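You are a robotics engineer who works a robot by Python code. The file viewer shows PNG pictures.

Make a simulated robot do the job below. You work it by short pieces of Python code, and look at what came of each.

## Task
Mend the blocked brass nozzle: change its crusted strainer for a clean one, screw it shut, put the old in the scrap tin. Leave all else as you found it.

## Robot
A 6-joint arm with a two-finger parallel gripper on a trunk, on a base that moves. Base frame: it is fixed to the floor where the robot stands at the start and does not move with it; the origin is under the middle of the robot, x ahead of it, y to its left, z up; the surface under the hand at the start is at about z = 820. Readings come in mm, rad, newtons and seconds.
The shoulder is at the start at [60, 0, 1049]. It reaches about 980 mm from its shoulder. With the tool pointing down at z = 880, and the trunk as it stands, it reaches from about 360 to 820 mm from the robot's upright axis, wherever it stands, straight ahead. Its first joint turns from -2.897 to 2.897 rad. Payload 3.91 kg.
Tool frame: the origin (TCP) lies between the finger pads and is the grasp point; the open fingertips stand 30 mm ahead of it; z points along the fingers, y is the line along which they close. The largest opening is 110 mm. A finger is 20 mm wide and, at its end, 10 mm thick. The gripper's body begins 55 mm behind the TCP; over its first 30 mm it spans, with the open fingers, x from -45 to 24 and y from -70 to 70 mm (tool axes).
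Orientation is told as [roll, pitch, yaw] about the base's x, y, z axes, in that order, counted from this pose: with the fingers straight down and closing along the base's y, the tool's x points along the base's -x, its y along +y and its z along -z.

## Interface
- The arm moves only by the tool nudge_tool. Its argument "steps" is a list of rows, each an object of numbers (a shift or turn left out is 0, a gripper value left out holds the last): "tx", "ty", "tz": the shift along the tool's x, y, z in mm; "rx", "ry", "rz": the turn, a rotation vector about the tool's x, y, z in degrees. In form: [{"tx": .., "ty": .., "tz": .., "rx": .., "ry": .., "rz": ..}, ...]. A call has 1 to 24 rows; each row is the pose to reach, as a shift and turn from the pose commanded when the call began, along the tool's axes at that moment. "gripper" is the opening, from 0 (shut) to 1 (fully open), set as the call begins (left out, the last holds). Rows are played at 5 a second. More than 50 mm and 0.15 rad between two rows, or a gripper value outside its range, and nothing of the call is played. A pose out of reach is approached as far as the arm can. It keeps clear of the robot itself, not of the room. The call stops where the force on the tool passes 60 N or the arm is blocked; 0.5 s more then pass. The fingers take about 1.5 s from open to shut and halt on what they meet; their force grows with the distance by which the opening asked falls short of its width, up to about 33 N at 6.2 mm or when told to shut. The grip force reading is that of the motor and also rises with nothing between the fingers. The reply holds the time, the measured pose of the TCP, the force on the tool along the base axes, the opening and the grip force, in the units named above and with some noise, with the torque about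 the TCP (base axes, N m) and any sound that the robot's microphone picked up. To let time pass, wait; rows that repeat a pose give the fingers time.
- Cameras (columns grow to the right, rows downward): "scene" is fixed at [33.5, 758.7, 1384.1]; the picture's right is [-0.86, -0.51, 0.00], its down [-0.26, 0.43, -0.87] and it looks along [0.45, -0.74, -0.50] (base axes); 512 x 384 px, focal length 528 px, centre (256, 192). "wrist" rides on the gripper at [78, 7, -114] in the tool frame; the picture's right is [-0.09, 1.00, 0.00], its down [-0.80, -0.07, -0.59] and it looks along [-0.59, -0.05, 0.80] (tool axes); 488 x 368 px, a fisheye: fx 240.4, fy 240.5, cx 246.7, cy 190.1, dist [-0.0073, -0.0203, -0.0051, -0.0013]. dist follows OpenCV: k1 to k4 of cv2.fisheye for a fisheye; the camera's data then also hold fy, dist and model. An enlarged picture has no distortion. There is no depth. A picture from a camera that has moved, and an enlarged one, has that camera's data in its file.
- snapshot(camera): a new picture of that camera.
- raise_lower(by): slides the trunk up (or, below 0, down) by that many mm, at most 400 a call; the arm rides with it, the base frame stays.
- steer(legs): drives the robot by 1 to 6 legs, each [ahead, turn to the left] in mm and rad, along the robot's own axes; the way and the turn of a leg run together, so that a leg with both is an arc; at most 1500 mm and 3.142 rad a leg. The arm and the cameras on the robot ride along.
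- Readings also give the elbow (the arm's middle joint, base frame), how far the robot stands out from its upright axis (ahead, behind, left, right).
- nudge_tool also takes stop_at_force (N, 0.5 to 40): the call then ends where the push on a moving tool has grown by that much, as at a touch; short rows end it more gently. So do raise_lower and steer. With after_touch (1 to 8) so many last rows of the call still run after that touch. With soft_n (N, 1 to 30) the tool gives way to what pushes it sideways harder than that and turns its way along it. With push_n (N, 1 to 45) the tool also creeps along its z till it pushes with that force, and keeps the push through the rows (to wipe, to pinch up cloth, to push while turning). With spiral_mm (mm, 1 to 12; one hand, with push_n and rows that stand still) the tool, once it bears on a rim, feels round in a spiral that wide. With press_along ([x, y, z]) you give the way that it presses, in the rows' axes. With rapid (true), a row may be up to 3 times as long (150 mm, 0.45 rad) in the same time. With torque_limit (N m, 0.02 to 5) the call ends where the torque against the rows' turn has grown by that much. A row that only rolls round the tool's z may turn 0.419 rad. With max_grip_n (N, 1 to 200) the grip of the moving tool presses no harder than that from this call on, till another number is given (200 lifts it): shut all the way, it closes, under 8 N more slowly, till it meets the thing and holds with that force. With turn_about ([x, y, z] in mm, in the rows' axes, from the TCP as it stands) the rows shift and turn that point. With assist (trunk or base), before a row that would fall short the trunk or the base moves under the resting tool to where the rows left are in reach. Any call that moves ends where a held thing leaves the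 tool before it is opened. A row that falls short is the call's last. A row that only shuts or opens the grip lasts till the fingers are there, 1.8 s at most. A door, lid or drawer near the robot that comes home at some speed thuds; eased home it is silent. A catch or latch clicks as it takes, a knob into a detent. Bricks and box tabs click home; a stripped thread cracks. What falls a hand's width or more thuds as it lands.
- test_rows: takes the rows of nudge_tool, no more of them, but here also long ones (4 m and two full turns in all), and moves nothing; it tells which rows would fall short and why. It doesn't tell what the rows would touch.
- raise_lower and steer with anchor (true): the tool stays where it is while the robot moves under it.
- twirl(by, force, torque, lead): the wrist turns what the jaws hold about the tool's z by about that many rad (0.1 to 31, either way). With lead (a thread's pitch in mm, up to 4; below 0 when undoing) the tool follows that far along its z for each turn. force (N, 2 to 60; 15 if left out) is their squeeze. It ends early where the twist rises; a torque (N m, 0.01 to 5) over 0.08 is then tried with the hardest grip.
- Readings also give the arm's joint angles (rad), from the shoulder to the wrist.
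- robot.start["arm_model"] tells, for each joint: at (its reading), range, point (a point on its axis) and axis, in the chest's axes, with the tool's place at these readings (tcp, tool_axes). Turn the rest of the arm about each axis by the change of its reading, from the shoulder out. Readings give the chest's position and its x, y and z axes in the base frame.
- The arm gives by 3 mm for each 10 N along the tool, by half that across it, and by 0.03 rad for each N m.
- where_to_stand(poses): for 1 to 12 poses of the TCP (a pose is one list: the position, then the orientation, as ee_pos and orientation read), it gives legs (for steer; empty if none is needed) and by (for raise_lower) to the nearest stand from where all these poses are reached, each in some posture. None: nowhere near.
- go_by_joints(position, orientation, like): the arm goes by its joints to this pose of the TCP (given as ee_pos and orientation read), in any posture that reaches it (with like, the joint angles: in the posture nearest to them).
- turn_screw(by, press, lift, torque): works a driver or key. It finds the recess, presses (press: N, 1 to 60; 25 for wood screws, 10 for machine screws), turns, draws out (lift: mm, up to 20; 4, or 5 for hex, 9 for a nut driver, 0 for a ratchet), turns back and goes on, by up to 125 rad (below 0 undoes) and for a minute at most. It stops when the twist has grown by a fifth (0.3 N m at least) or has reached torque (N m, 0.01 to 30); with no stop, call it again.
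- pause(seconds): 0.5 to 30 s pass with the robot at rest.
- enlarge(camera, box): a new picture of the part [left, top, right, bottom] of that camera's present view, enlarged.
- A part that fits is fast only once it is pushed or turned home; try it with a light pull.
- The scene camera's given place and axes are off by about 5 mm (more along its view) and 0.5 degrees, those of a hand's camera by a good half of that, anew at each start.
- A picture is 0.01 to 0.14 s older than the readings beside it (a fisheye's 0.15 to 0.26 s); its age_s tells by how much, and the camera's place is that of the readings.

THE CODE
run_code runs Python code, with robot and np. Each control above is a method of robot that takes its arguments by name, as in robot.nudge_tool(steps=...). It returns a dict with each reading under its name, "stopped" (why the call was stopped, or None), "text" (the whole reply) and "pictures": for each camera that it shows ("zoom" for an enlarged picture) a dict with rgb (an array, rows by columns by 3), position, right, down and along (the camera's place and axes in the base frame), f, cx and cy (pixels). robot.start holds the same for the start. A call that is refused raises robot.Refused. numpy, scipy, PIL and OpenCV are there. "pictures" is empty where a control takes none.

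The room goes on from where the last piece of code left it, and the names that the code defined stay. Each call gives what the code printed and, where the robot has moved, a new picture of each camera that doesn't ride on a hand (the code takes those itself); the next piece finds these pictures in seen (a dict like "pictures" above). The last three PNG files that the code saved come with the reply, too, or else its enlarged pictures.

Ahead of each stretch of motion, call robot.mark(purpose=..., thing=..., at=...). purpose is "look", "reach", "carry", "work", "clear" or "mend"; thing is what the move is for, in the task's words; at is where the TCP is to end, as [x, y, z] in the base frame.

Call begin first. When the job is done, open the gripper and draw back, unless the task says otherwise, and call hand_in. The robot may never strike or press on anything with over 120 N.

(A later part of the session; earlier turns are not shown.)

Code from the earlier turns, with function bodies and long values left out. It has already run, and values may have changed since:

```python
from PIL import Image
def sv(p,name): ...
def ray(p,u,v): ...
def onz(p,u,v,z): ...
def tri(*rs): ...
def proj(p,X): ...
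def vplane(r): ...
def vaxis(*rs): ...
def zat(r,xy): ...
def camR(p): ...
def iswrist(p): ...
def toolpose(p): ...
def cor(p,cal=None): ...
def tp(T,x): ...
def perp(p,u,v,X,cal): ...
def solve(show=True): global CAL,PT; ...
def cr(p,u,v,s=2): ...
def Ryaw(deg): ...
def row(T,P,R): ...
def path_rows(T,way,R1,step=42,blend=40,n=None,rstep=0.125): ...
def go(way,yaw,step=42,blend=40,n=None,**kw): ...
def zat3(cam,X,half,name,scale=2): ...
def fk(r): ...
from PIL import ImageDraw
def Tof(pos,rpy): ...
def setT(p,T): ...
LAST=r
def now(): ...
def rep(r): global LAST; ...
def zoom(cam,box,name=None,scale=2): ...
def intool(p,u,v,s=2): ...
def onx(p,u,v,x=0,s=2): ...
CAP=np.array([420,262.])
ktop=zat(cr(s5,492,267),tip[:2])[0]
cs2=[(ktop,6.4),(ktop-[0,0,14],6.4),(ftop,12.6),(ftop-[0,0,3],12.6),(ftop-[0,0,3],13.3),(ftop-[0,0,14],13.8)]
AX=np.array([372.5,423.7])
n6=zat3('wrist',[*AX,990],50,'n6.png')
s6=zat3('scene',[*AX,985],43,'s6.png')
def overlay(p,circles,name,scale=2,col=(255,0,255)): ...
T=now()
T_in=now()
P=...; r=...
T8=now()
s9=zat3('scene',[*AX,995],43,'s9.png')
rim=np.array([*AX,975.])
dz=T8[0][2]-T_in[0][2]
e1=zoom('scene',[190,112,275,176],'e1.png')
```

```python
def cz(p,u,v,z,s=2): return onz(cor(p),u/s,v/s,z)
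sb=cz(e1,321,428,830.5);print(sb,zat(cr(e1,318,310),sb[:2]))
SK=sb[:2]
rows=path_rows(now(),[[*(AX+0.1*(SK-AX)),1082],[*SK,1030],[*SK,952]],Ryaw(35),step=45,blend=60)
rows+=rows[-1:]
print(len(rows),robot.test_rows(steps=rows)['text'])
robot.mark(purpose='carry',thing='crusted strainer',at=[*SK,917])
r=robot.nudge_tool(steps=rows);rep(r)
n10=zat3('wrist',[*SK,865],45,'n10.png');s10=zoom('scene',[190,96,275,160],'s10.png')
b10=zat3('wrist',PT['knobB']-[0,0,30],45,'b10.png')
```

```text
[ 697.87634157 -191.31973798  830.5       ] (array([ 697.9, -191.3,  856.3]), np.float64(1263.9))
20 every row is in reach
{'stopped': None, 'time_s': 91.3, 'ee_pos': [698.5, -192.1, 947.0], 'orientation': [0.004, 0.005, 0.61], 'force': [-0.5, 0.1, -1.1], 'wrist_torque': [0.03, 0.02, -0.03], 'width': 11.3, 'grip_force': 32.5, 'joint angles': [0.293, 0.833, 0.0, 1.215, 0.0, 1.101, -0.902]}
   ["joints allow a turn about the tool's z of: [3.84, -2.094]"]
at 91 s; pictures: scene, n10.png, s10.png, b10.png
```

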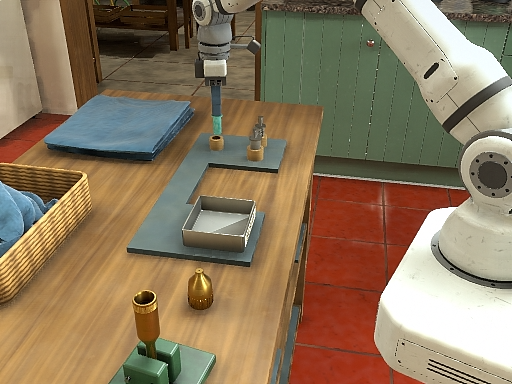

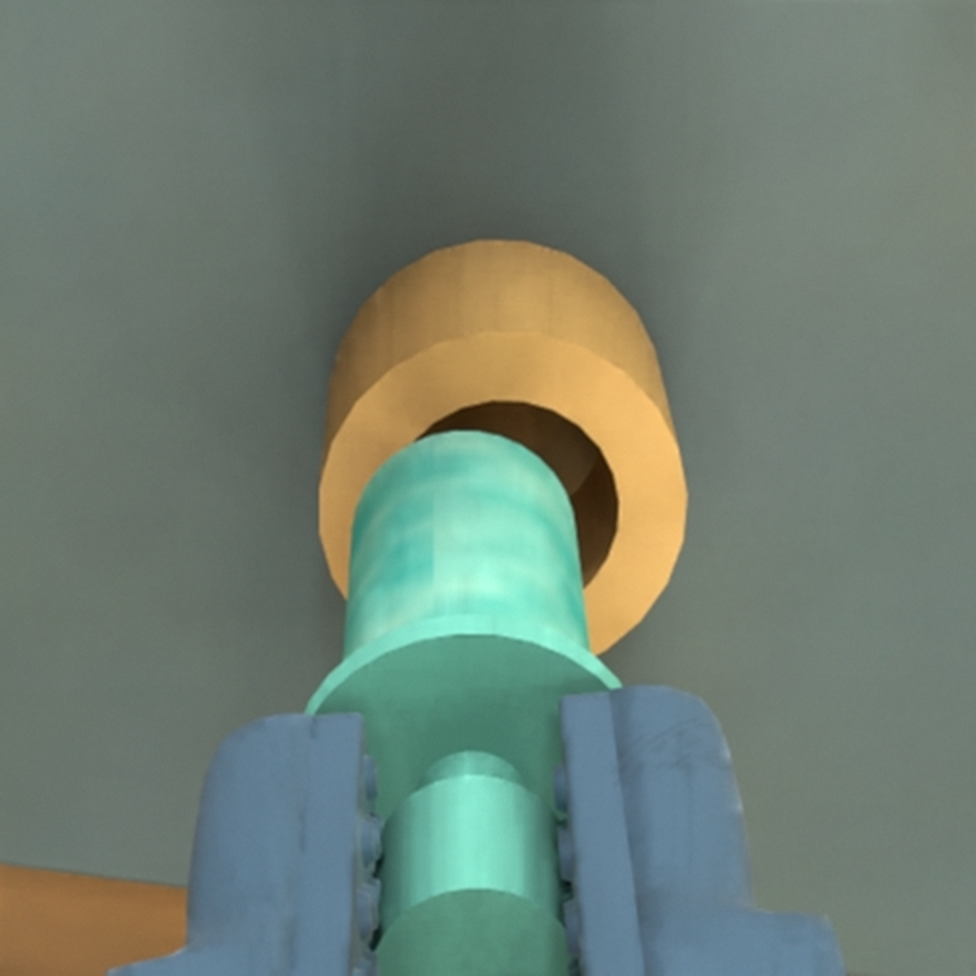

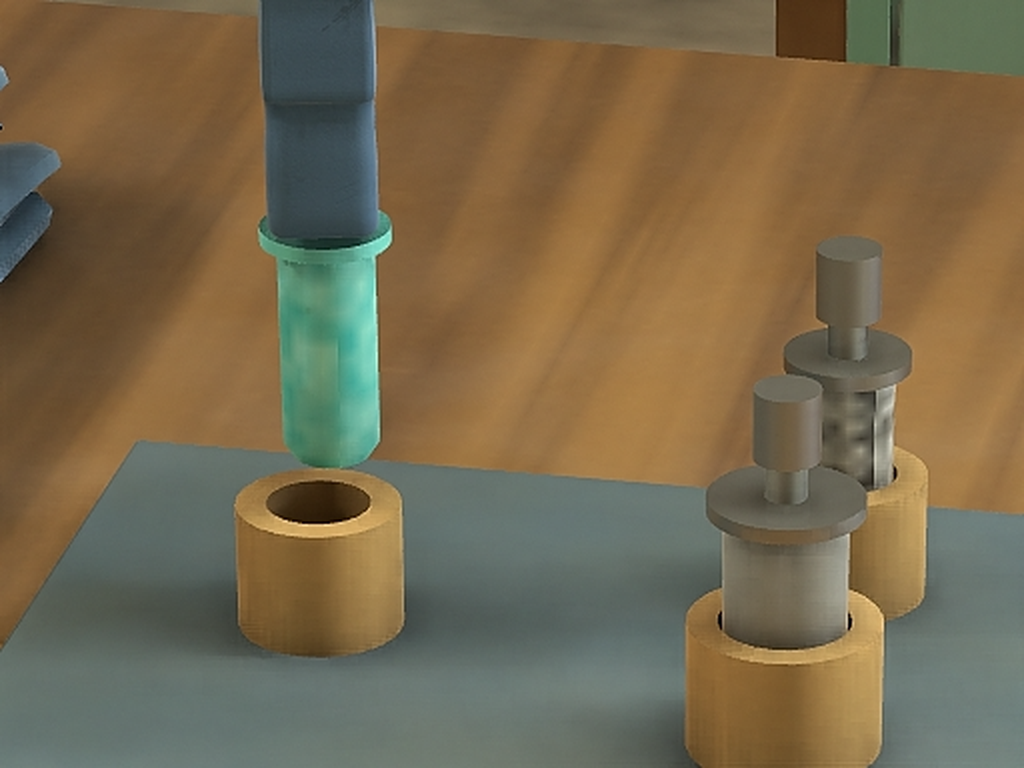

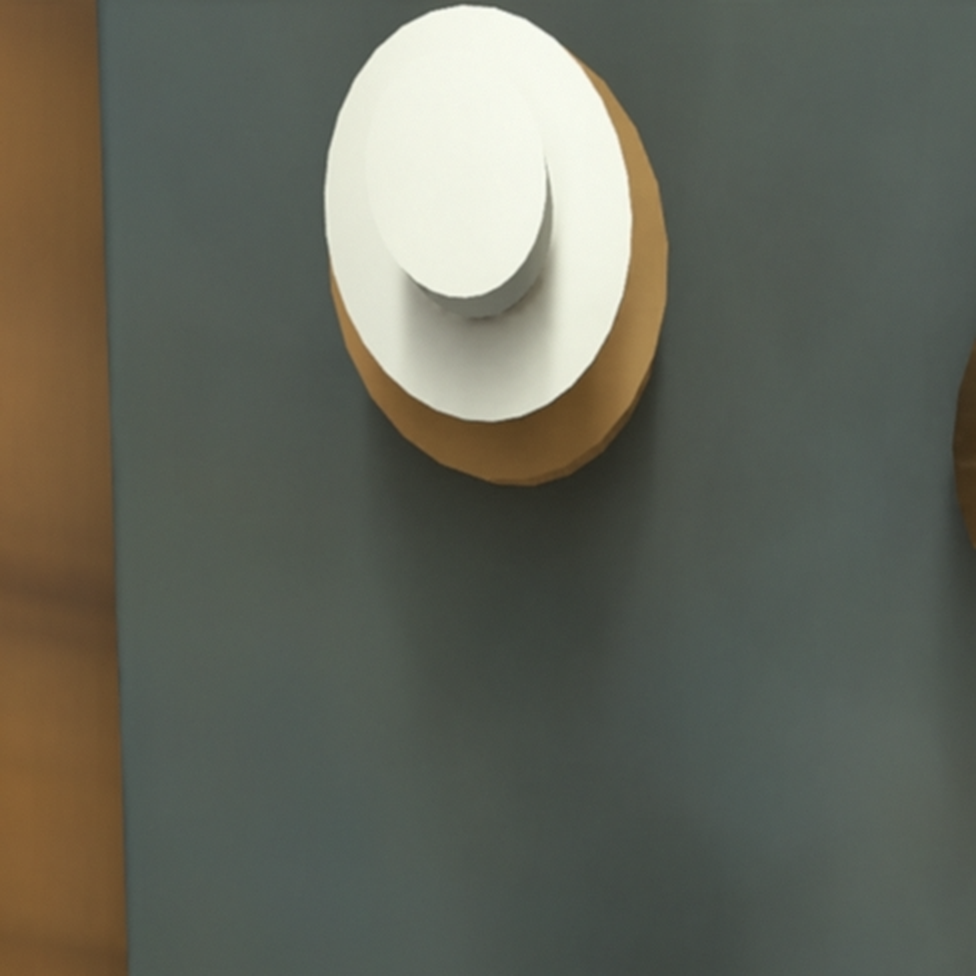

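```python
sk,e=tri(cr(n10,503,507),cr(s10,318,502));print(sk,e)
ft_,e=tri(cr(n10,464,535),cr(s10,332,437));print(ft_,e)
fl_,e=tri(cr(n10,467,778),cr(s10,325,229));print(fl_,e)
T=now();print(T[1].T@(sk-T[0]),T[1].T@(ft_-T[0]),T[1].T@(fl_-T[0]))
kb2,e=tri(cr(b10,458,170),cr(s10,849,249));print('knobB',kb2,e)
fb2,e=tri(cr(b10,479,222),cr(s10,848,353));print('flangeB',fb2,e)
overlay(n10,[(sk,10.2),(sk,16.3),(ft_,9.3),(fl_,12.6)],'o1.png')
overlay(s10,[(sk,10.2),(sk,16.3),(ft_,9.3),(fl_,12.6)],'o2.png')
overlay(b10,[(kb2,6.4),(fb2,12.6)],'o3.png')
```

```text
[ 696.9 -188.9  857.7] [0.62, 0.62]
[ 696.3 -193.3  870.2] [0.66, 0.66]
[ 696.4 -193.5  913.6] [0.03, 0.03]
[-0.96823066  3.18224913 89.30971851] [ 2.10663706e+00 -3.05165768e-02  7.68119857e+01] [ 2.35624444 -0.07813444 33.41215358]
knobB [ 616.5 -255.8  905.7] [1.39, 1.39]
flangeB [ 616.6 -256.1  883.6] [1.56, 1.56]
at 91 s; pictures: o1.png, o2.png, o3.png
```

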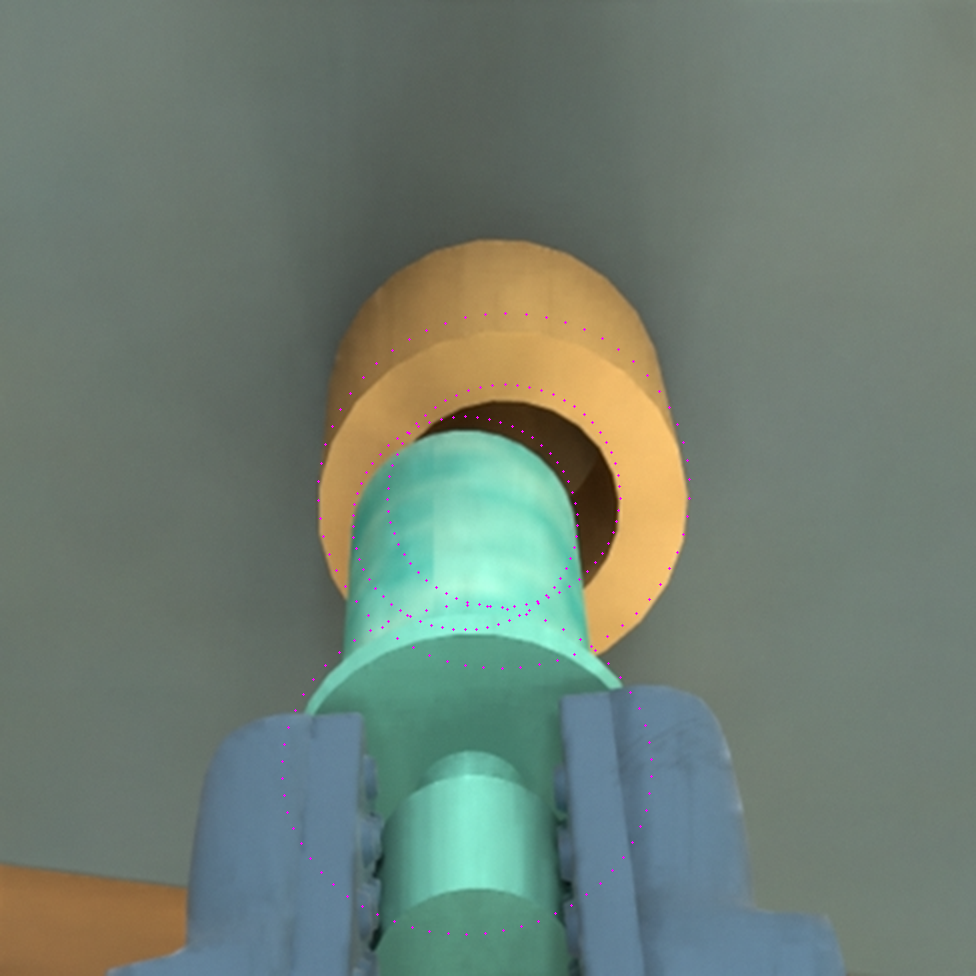

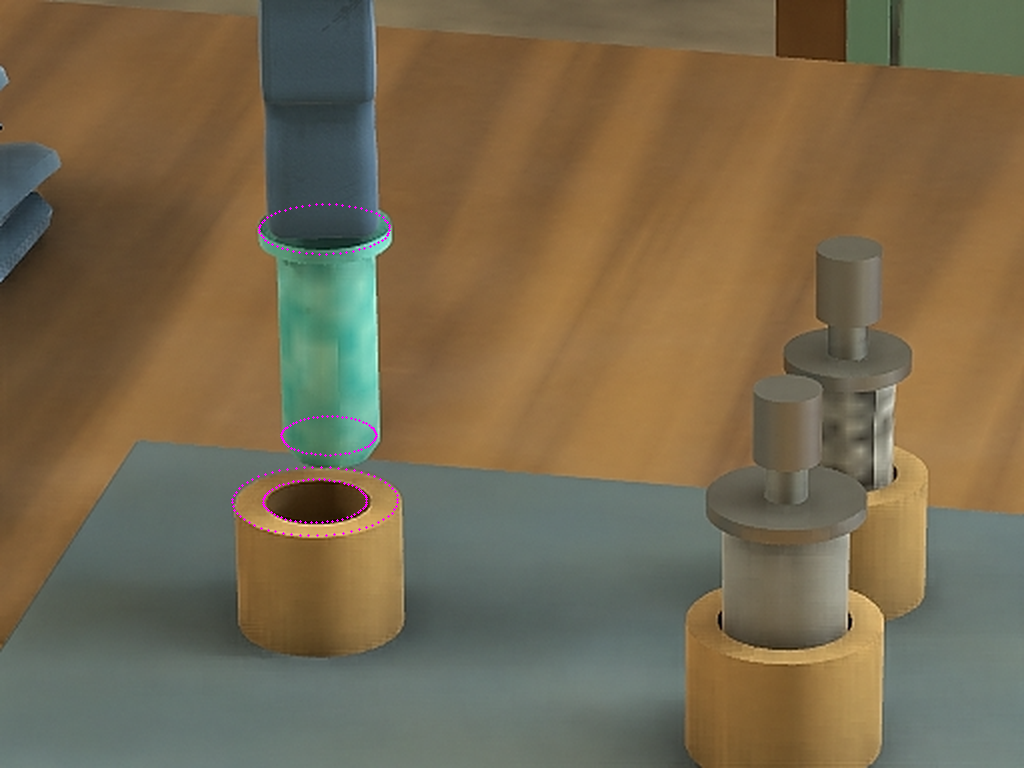

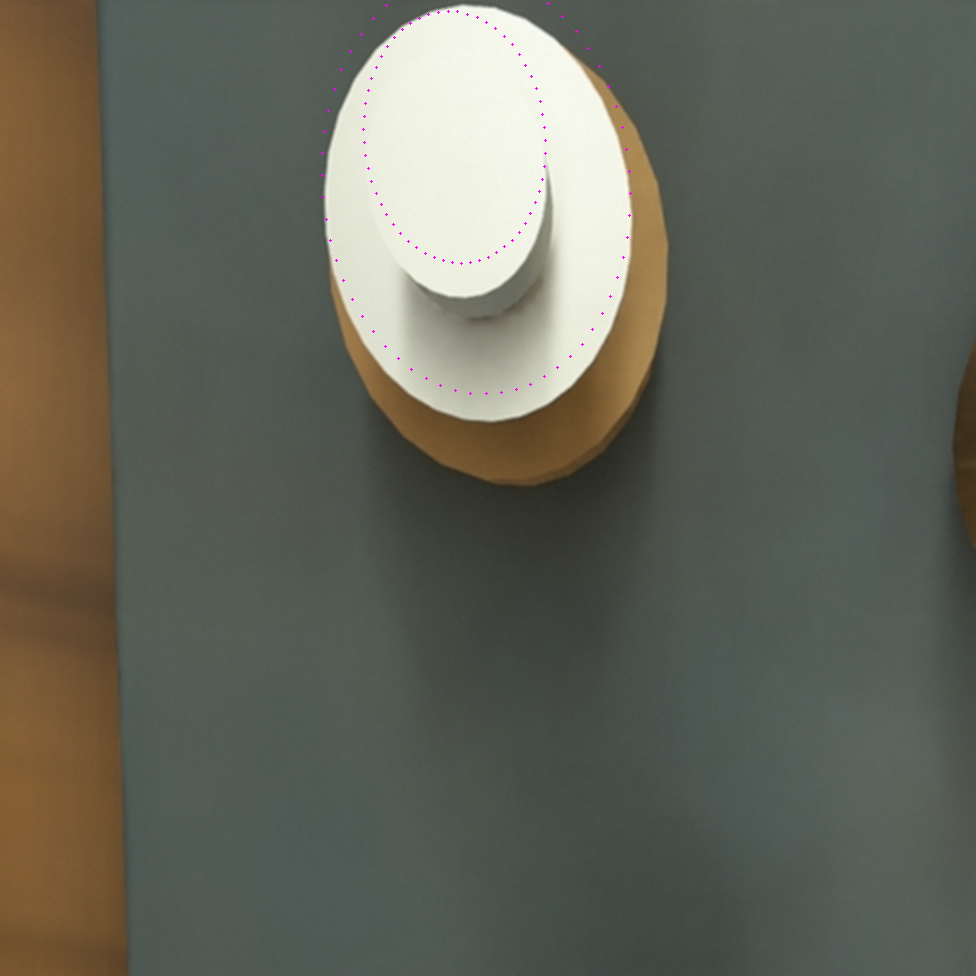

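```python
T=now();R1=Ryaw(35);foot_t=T[1].T@(ft_-T[0])
P=np.array([sk[0],sk[1],ft_[2]])-R1@foot_t
rows=[row(T,P-[0,0,z],R1) for z in (1,4,8,12,16,20,24,27,29,30.5,32,33.5,35)]
r=robot.nudge_tool(steps=rows,stop_at_force=3);rep(r)
s11=zoom('scene',[190,96,275,160],'s11.png');n11=zat3('wrist',[*SK,865],45,'n11.png')
```

```text
{'stopped': "stopped in row 13: the force on the tool changed by as much as was asked; the commanded pose now lies on the row's line, as far along as the tool got", 'time_s': 94.6, 'ee_pos': [696.8, -187.3, 917.4], 'orientation': [-0.003, -0.003, 0.611], 'force': [0.5, -0.3, 1.1], 'wrist_torque': [0.01, 0.0, -0.01], 'width': 11.3, 'grip_force': 33.5, 'joint angles': [0.286, 0.859, 0.0, 1.257, 0.0, 1.023, -0.895]}
   ["joints allow a turn about the tool's z of: [3.84, -2.094]", "stopped in row 13: the force on the tool changed by as much as was asked; the commanded pose now lies on the row's line, as far along as the tool got"]
at 95 s; pictures: scene, s11.png, n11.png
```

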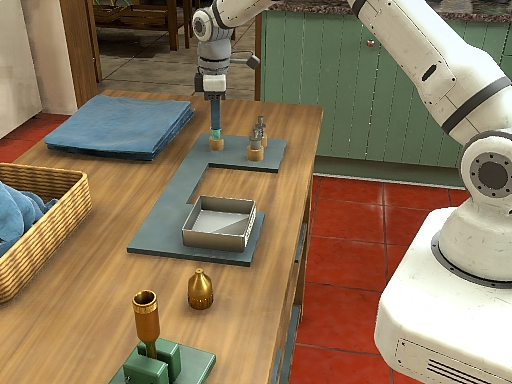

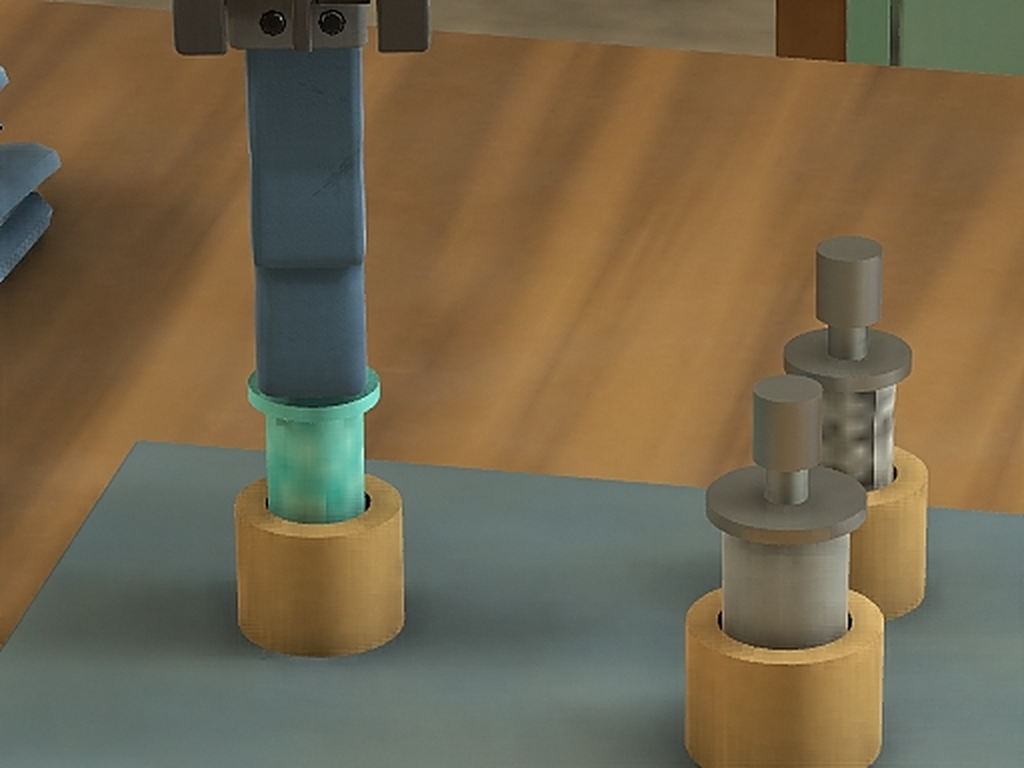

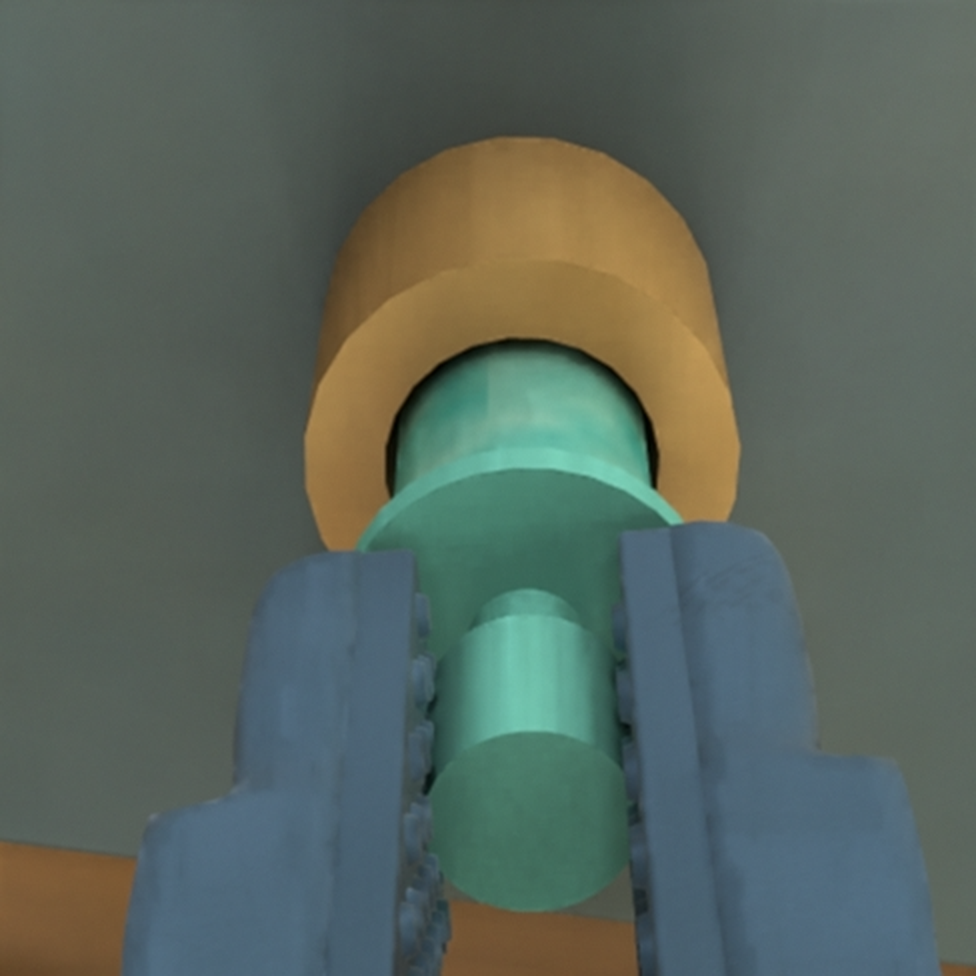

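```python
T_old=now()
robot.mark(purpose='clear',thing='crusted strainer',at=[696.8,-187.3,955])
r=robot.nudge_tool(steps=[{'tz':0}],gripper=0.3);rep(r)
KB=np.array([617.6,-255.0])
robot.mark(purpose='reach',thing='clean strainer',at=[*KB,917.5])
r=go([[696.8,-187.3,962],[*KB,962],[*KB,919]],35,step=24,blend=20)
s12=zoom('scene',[200,96,285,160],'s12.png');n12=zat3('wrist',[*KB,885],45,'n12.png')
w12=robot.snapshot(camera='wrist')['pictures']['wrist'];Image.fromarray(w12['rgb']).resize((976,736),Image.LANCZOS).save('w12.png')
```

```text
{'stopped': None, 'time_s': 95.3, 'ee_pos': [697.0, -187.3, 917.0], 'orientation': [-0.001, -0.003, 0.611], 'force': [0.3, 0.1, 0.2], 'wrist_torque': [-0.03, 0.02, 0.01], 'width': 32.5, 'grip_force': 0.0, 'joint angles': [0.286, 0.86, 0.0, 1.255, 0.0, 1.023, -0.895]}
   ['mean force: [-0.19, -0.16, 0.36]', "joints allow a turn about the tool's z of: [3.84, -2.094]"]
{'stopped': None, 'time_s': 97.7, 'ee_pos': [617.9, -256.1, 919.5], 'orientation': [-0.001, -0.003, 0.611], 'force': [-0.2, 0.6, -0.1], 'wrist_torque': [-0.02, 0.04, 0.0], 'width': 32.5, 'grip_force': 0.2, 'joint angles': [0.429, 0.737, 0.0, 1.491, 0.0, 0.911, -1.04]}
   ["joints allow a turn about the tool's z of: [4.014, -1.92]"]
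at 98 s; pictures: scene, s12.png, n12.png, w12.png
```

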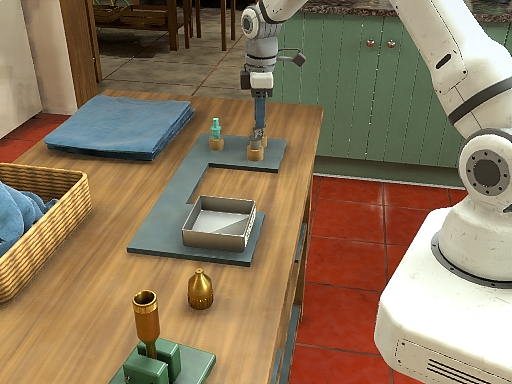

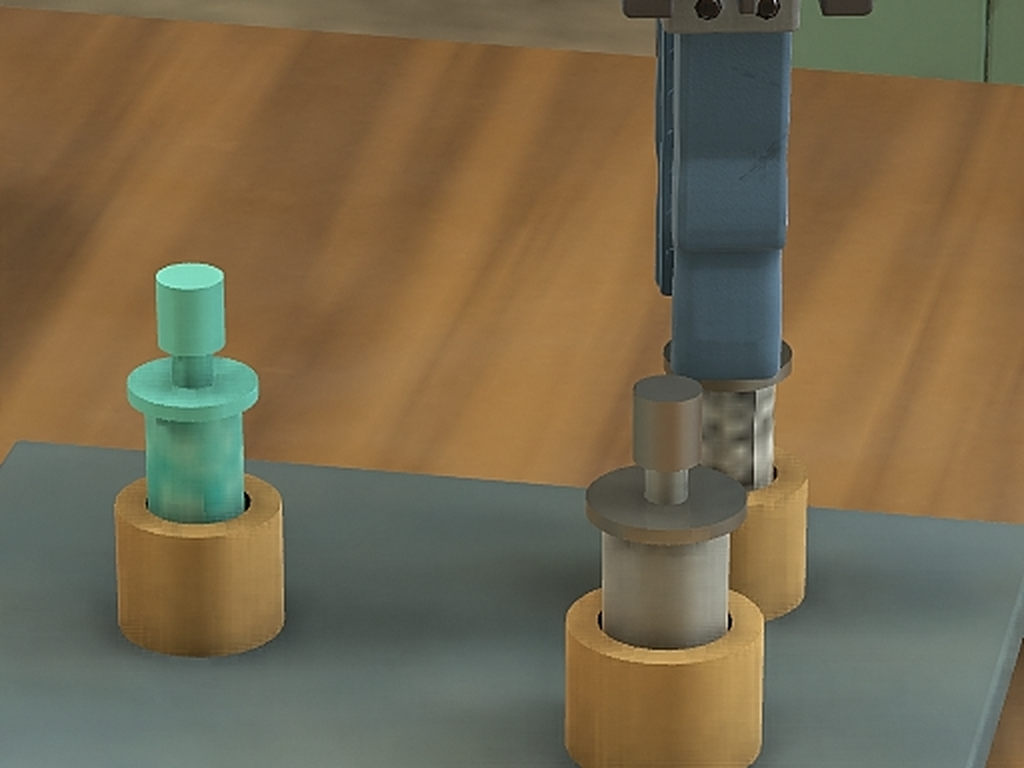

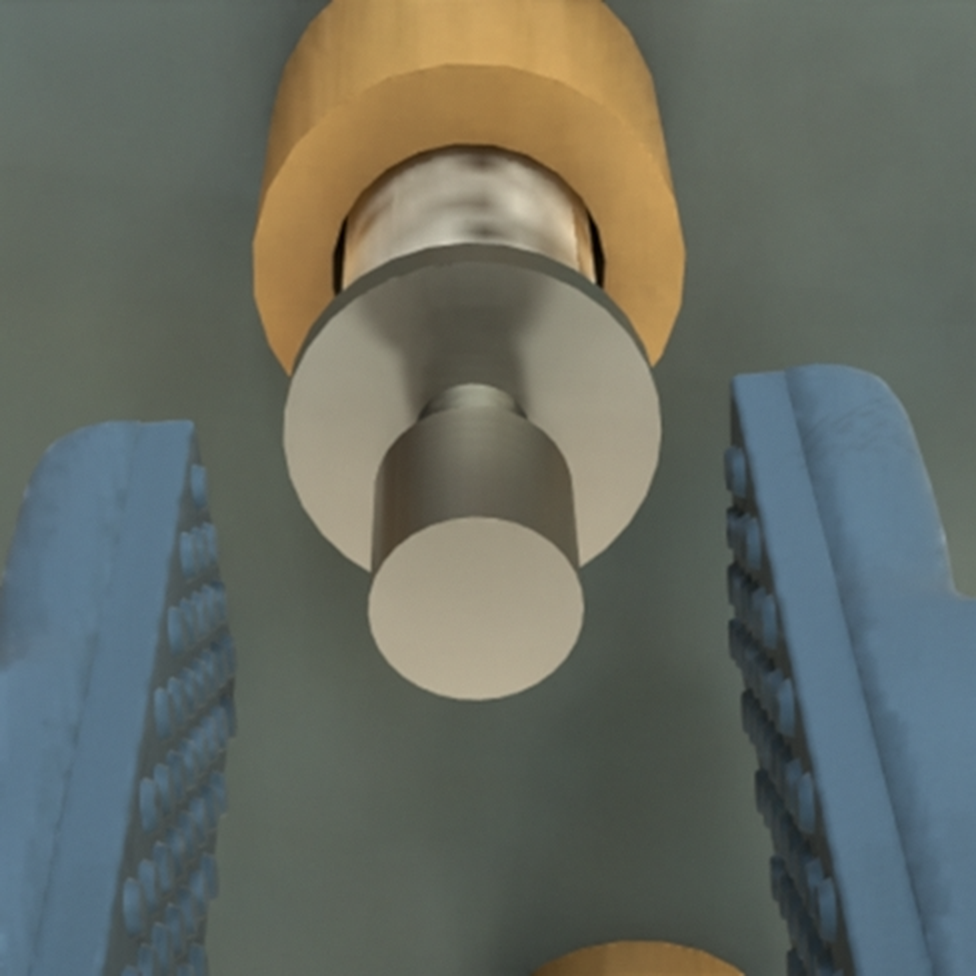

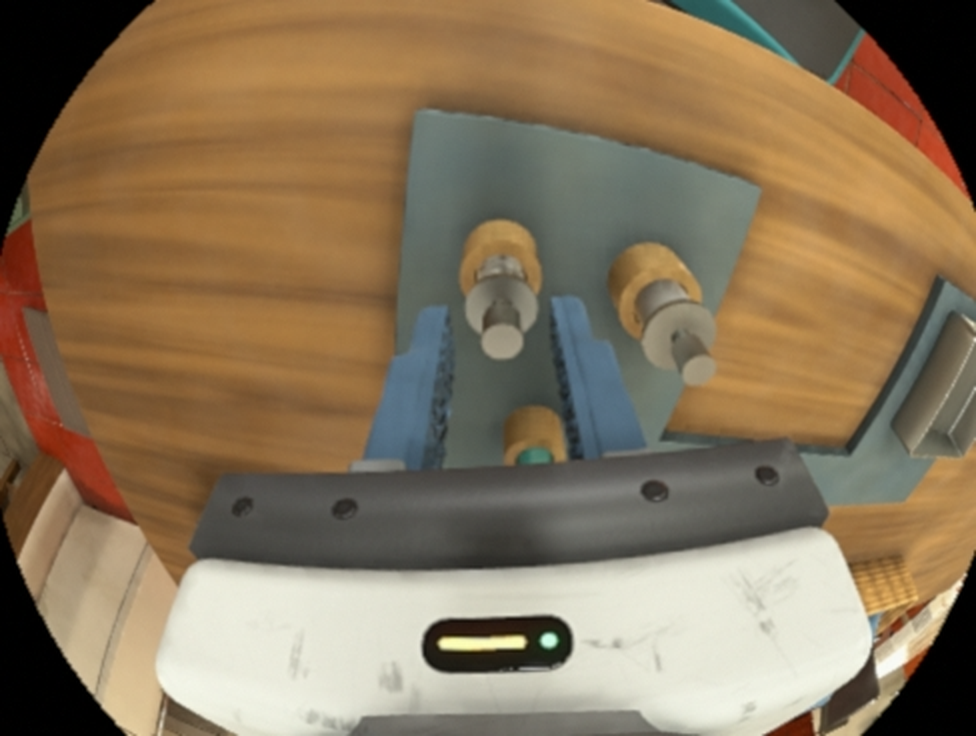

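```python
print(onx(n12,476,608,1.5))
r=robot.nudge_tool(steps=[{'tx':1.2,'ty':0.0,'tz':2.3}],gripper=0.0);rep(r)
if LAST['grip_force']<20: r=robot.nudge_tool(steps=[{'tz':0}],gripper=0.0);rep(r)
assert 9<LAST['width']<14
robot.mark(purpose='carry',thing='clean strainer',at=[*AX,1011])
P=now()[0];A2=np.array([372.2,423.8])
rows=path_rows(now(),[[P[0],P[1],1030],[*(A2+0.15*(P[:2]-A2)),1095],[*A2,1095],[*A2,1076]],Ryaw(45),step=46,blend=45)
print(len(rows),rows[:4],robot.test_rows(steps=rows)['text'])
if len(rows)<24: rows+=rows[-1:]
r=robot.nudge_tool(steps=rows);rep(r)
n13=zat3('wrist',[*AX,1005],55,'n13.png');s13=zat3('scene',[*AX,995],43,'s13.png')
```

```text
[ 1.5         0.30162753 18.29387768]
{'stopped': None, 'time_s': 98.4, 'ee_pos': [617.4, -255.5, 917.2], 'orientation': [-0.001, -0.003, 0.611], 'force': [0.3, -0.1, -0.7], 'wrist_torque': [-0.02, 0.0, -0.01], 'width': 11.6, 'grip_force': 32.9, 'joint angles': [0.431, 0.738, 0.0, 1.494, 0.0, 0.906, -1.04]}
   ["joints allow a turn about the tool's z of: [4.014, -1.92]"]
21 [{'tx': -0.044, 'ty': -0.015, 'tz': -14.666, 'rx': -0.001, 'ry': 0.003, 'rz': -0.175}, {'tx': -0.132, 'ty': -0.044, 'tz': -43.997, 'rx': -0.004, 'ry': 0.009, 'rz': -0.526}, {'tx': -1.012, 'ty': 2.675, 'tz': -87.708, 'rx': -0.008, 'ry': 0.018, 'rz': -1.052}, {'tx': -9.269, 'ty': 32.816, 'tz': -115.592, 'rx': -0.011, 'ry': 0.026, 'rz': -1.578}] every row is in reach
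{'stopped': None, 'time_s': 103.1, 'ee_pos': [372.9, 424.7, 1074.3], 'orientation': [0.004, 0.004, 0.785], 'force': [0.0, -0.2, 0.0], 'wrist_torque': [0.05, 0.01, 0.04], 'width': 11.7, 'grip_force': 33.0, 'joint angles': [-0.934, 0.367, 0.0, 1.658, 0.003, 1.119, 0.147]}
   ["joints allow a turn about the tool's z of: [2.793, -3.142]"]
at 103 s; pictures: scene, n13.png, s13.png
```

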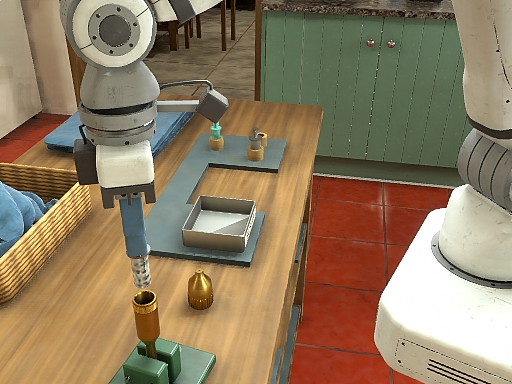

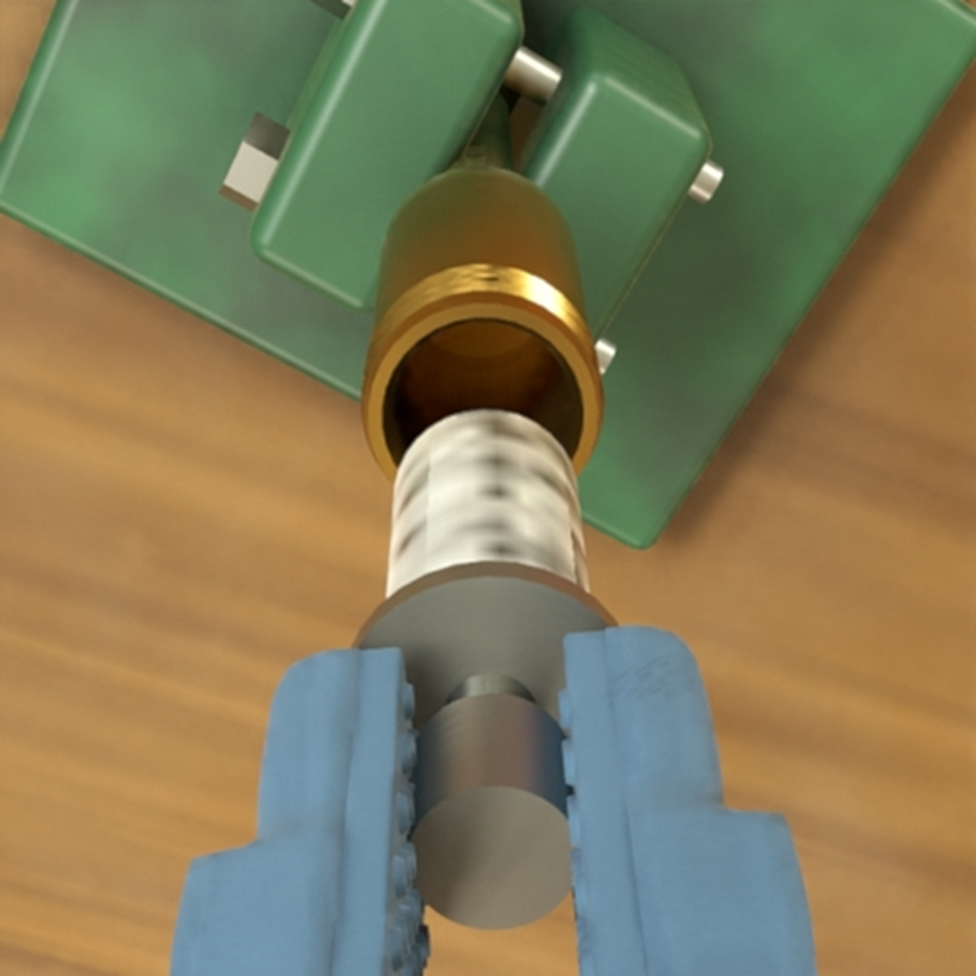

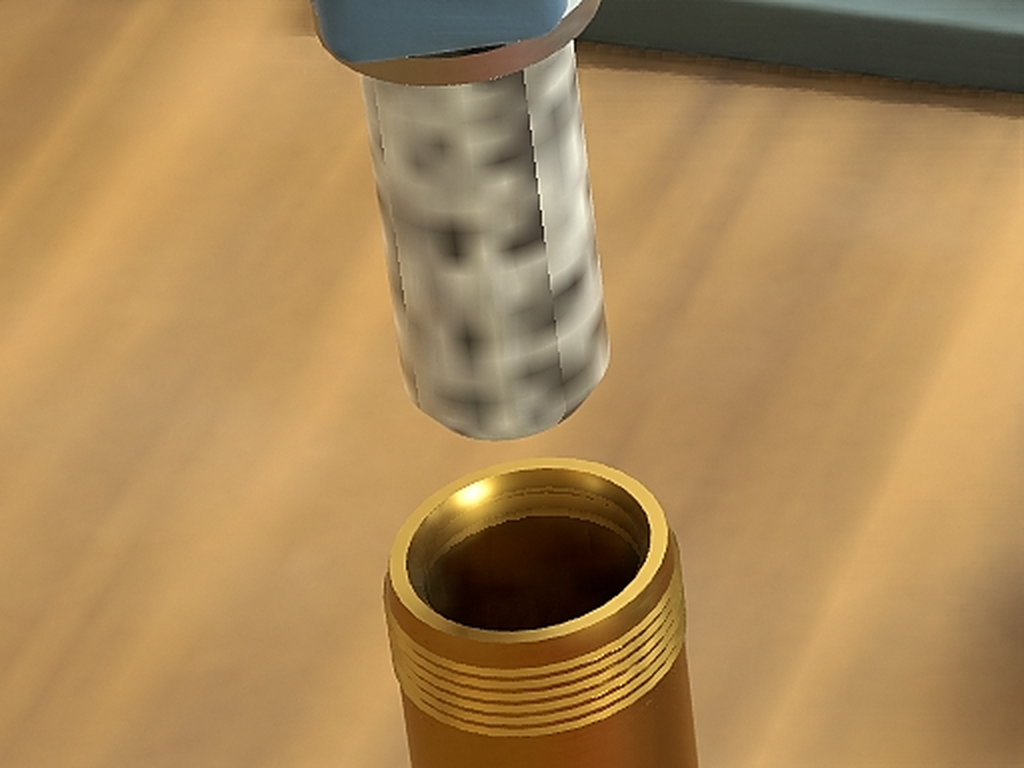

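```python
T=now();R1=Tof([0,0,0],[0.002,0.002,0.785])[1];foot_t=np.array([0,0,80.])
P=tp(T,foot_t+[0,-0.2,0])-R1@foot_t
rows=[row(T,P-[0,0,z],R1) for z in (4,9,14,19,24,29,34,39,44,49,54,58,61,63,64.5,66,67.5,69)]
r=robot.nudge_tool(steps=rows,stop_at_force=6);rep(r)
n14=zat3('wrist',[*AX,990],50,'n14.png');s14=zat3('scene',[*AX,985],43,'s14.png')
overlay(s14,cs2[2:],'s14.png')
```

```text
{'stopped': "stopped in row 18: the force on the tool changed by as much as was asked; the commanded pose now lies on the row's line, as far along as the tool got", 'time_s': 107.3, 'ee_pos': [372.7, 423.9, 1012.3], 'orientation': [0.002, 0.004, 0.785], 'force': [-0.3, 0.7, 1.8], 'wrist_torque': [0.0, -0.04, 0.01], 'width': 11.7, 'grip_force': 33.3, 'joint angles': [-0.934, 0.431, 0.0, 1.747, 0.003, 0.965, 0.147]}
   ["joints allow a turn about the tool's z of: [2.793, -3.142]", "stopped in row 18: the force on the tool changed by as much as was asked; the commanded pose now lies on the row's line, as far along as the tool got"]
at 107 s; pictures: scene, n14.png, s14.png
```

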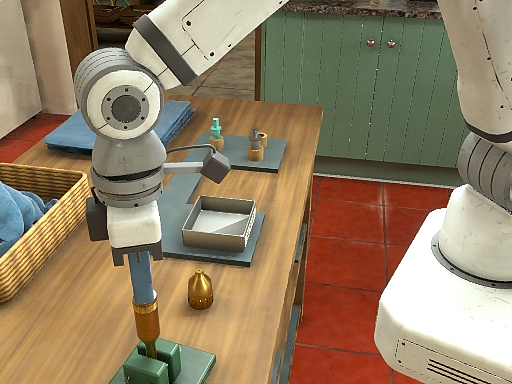

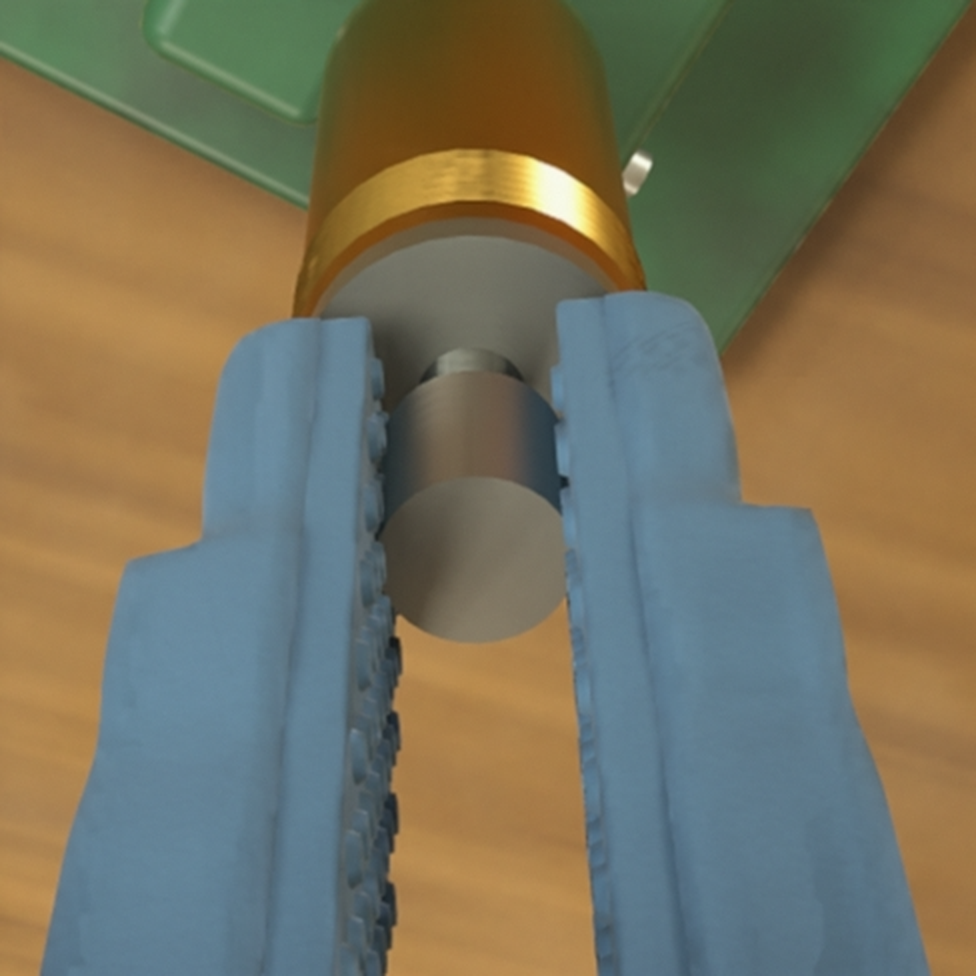

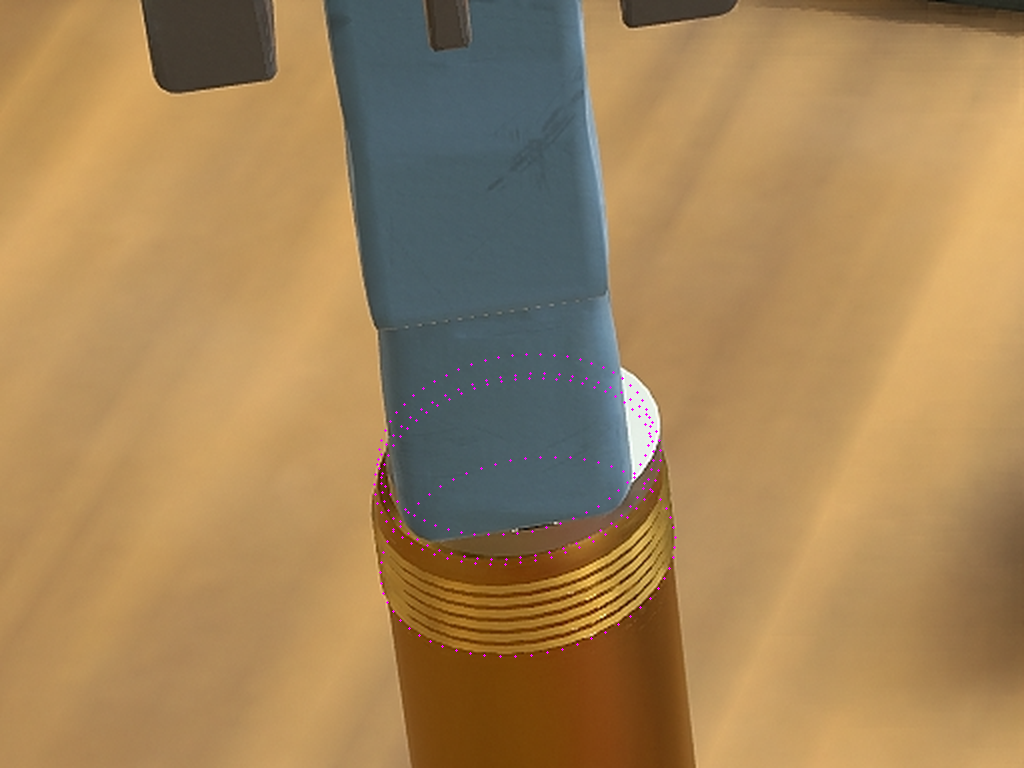

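```python
robot.mark(purpose='clear',thing='clean strainer',at=[*AX,1060])
r=robot.nudge_tool(steps=[{'tz':0}],gripper=0.5);rep(r)
P=now()[0];C=np.array([420.0,260.7])
robot.mark(purpose='reach',thing='brass nozzle cap',at=[*C,856])
r=go([[P[0],P[1],1062],[400,330,1062],[*C,990],[*C,858]],50,step=36,blend=30)
s15=zat3('scene',[*AX,985],43,'s15.png');overlay(s15,cs2,'s15.png')
n15=zat3('wrist',[420,261,860],70,'n15.png');s15b=zat3('scene',[*CAP,850],50,'s15b.png')
```

```text
{'stopped': None, 'time_s': 108.3, 'ee_pos': [372.8, 423.9, 1011.9], 'orientation': [0.002, 0.004, 0.785], 'force': [-0.3, -0.1, -0.3], 'wrist_torque': [-0.01, 0.02, 0.04], 'width': 55.0, 'grip_force': 0.0, 'joint angles': [-0.934, 0.433, 0.0, 1.747, 0.003, 0.965, 0.147]}
   ['mean force: [-0.16, 0.13, 0.25]', "joints allow a turn about the tool's z of: [2.793, -3.142]"]
{'stopped': None, 'time_s': 111.4, 'ee_pos': [420.5, 260.4, 857.3], 'orientation': [-0.001, -0.003, 0.87], 'force': [0.2, -0.5, -0.1], 'wrist_torque': [-0.02, 0.0, -0.01], 'width': 55.0, 'grip_force': 0.1, 'joint angles': [-0.625, 0.539, 0.0, 2.119, 0.002, 0.48, -0.248]}
   ["joints allow a turn about the tool's z of: [3.142, -2.793]"]
at 111 s; pictures: scene, s15.png, n15.png, s15b.png
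```

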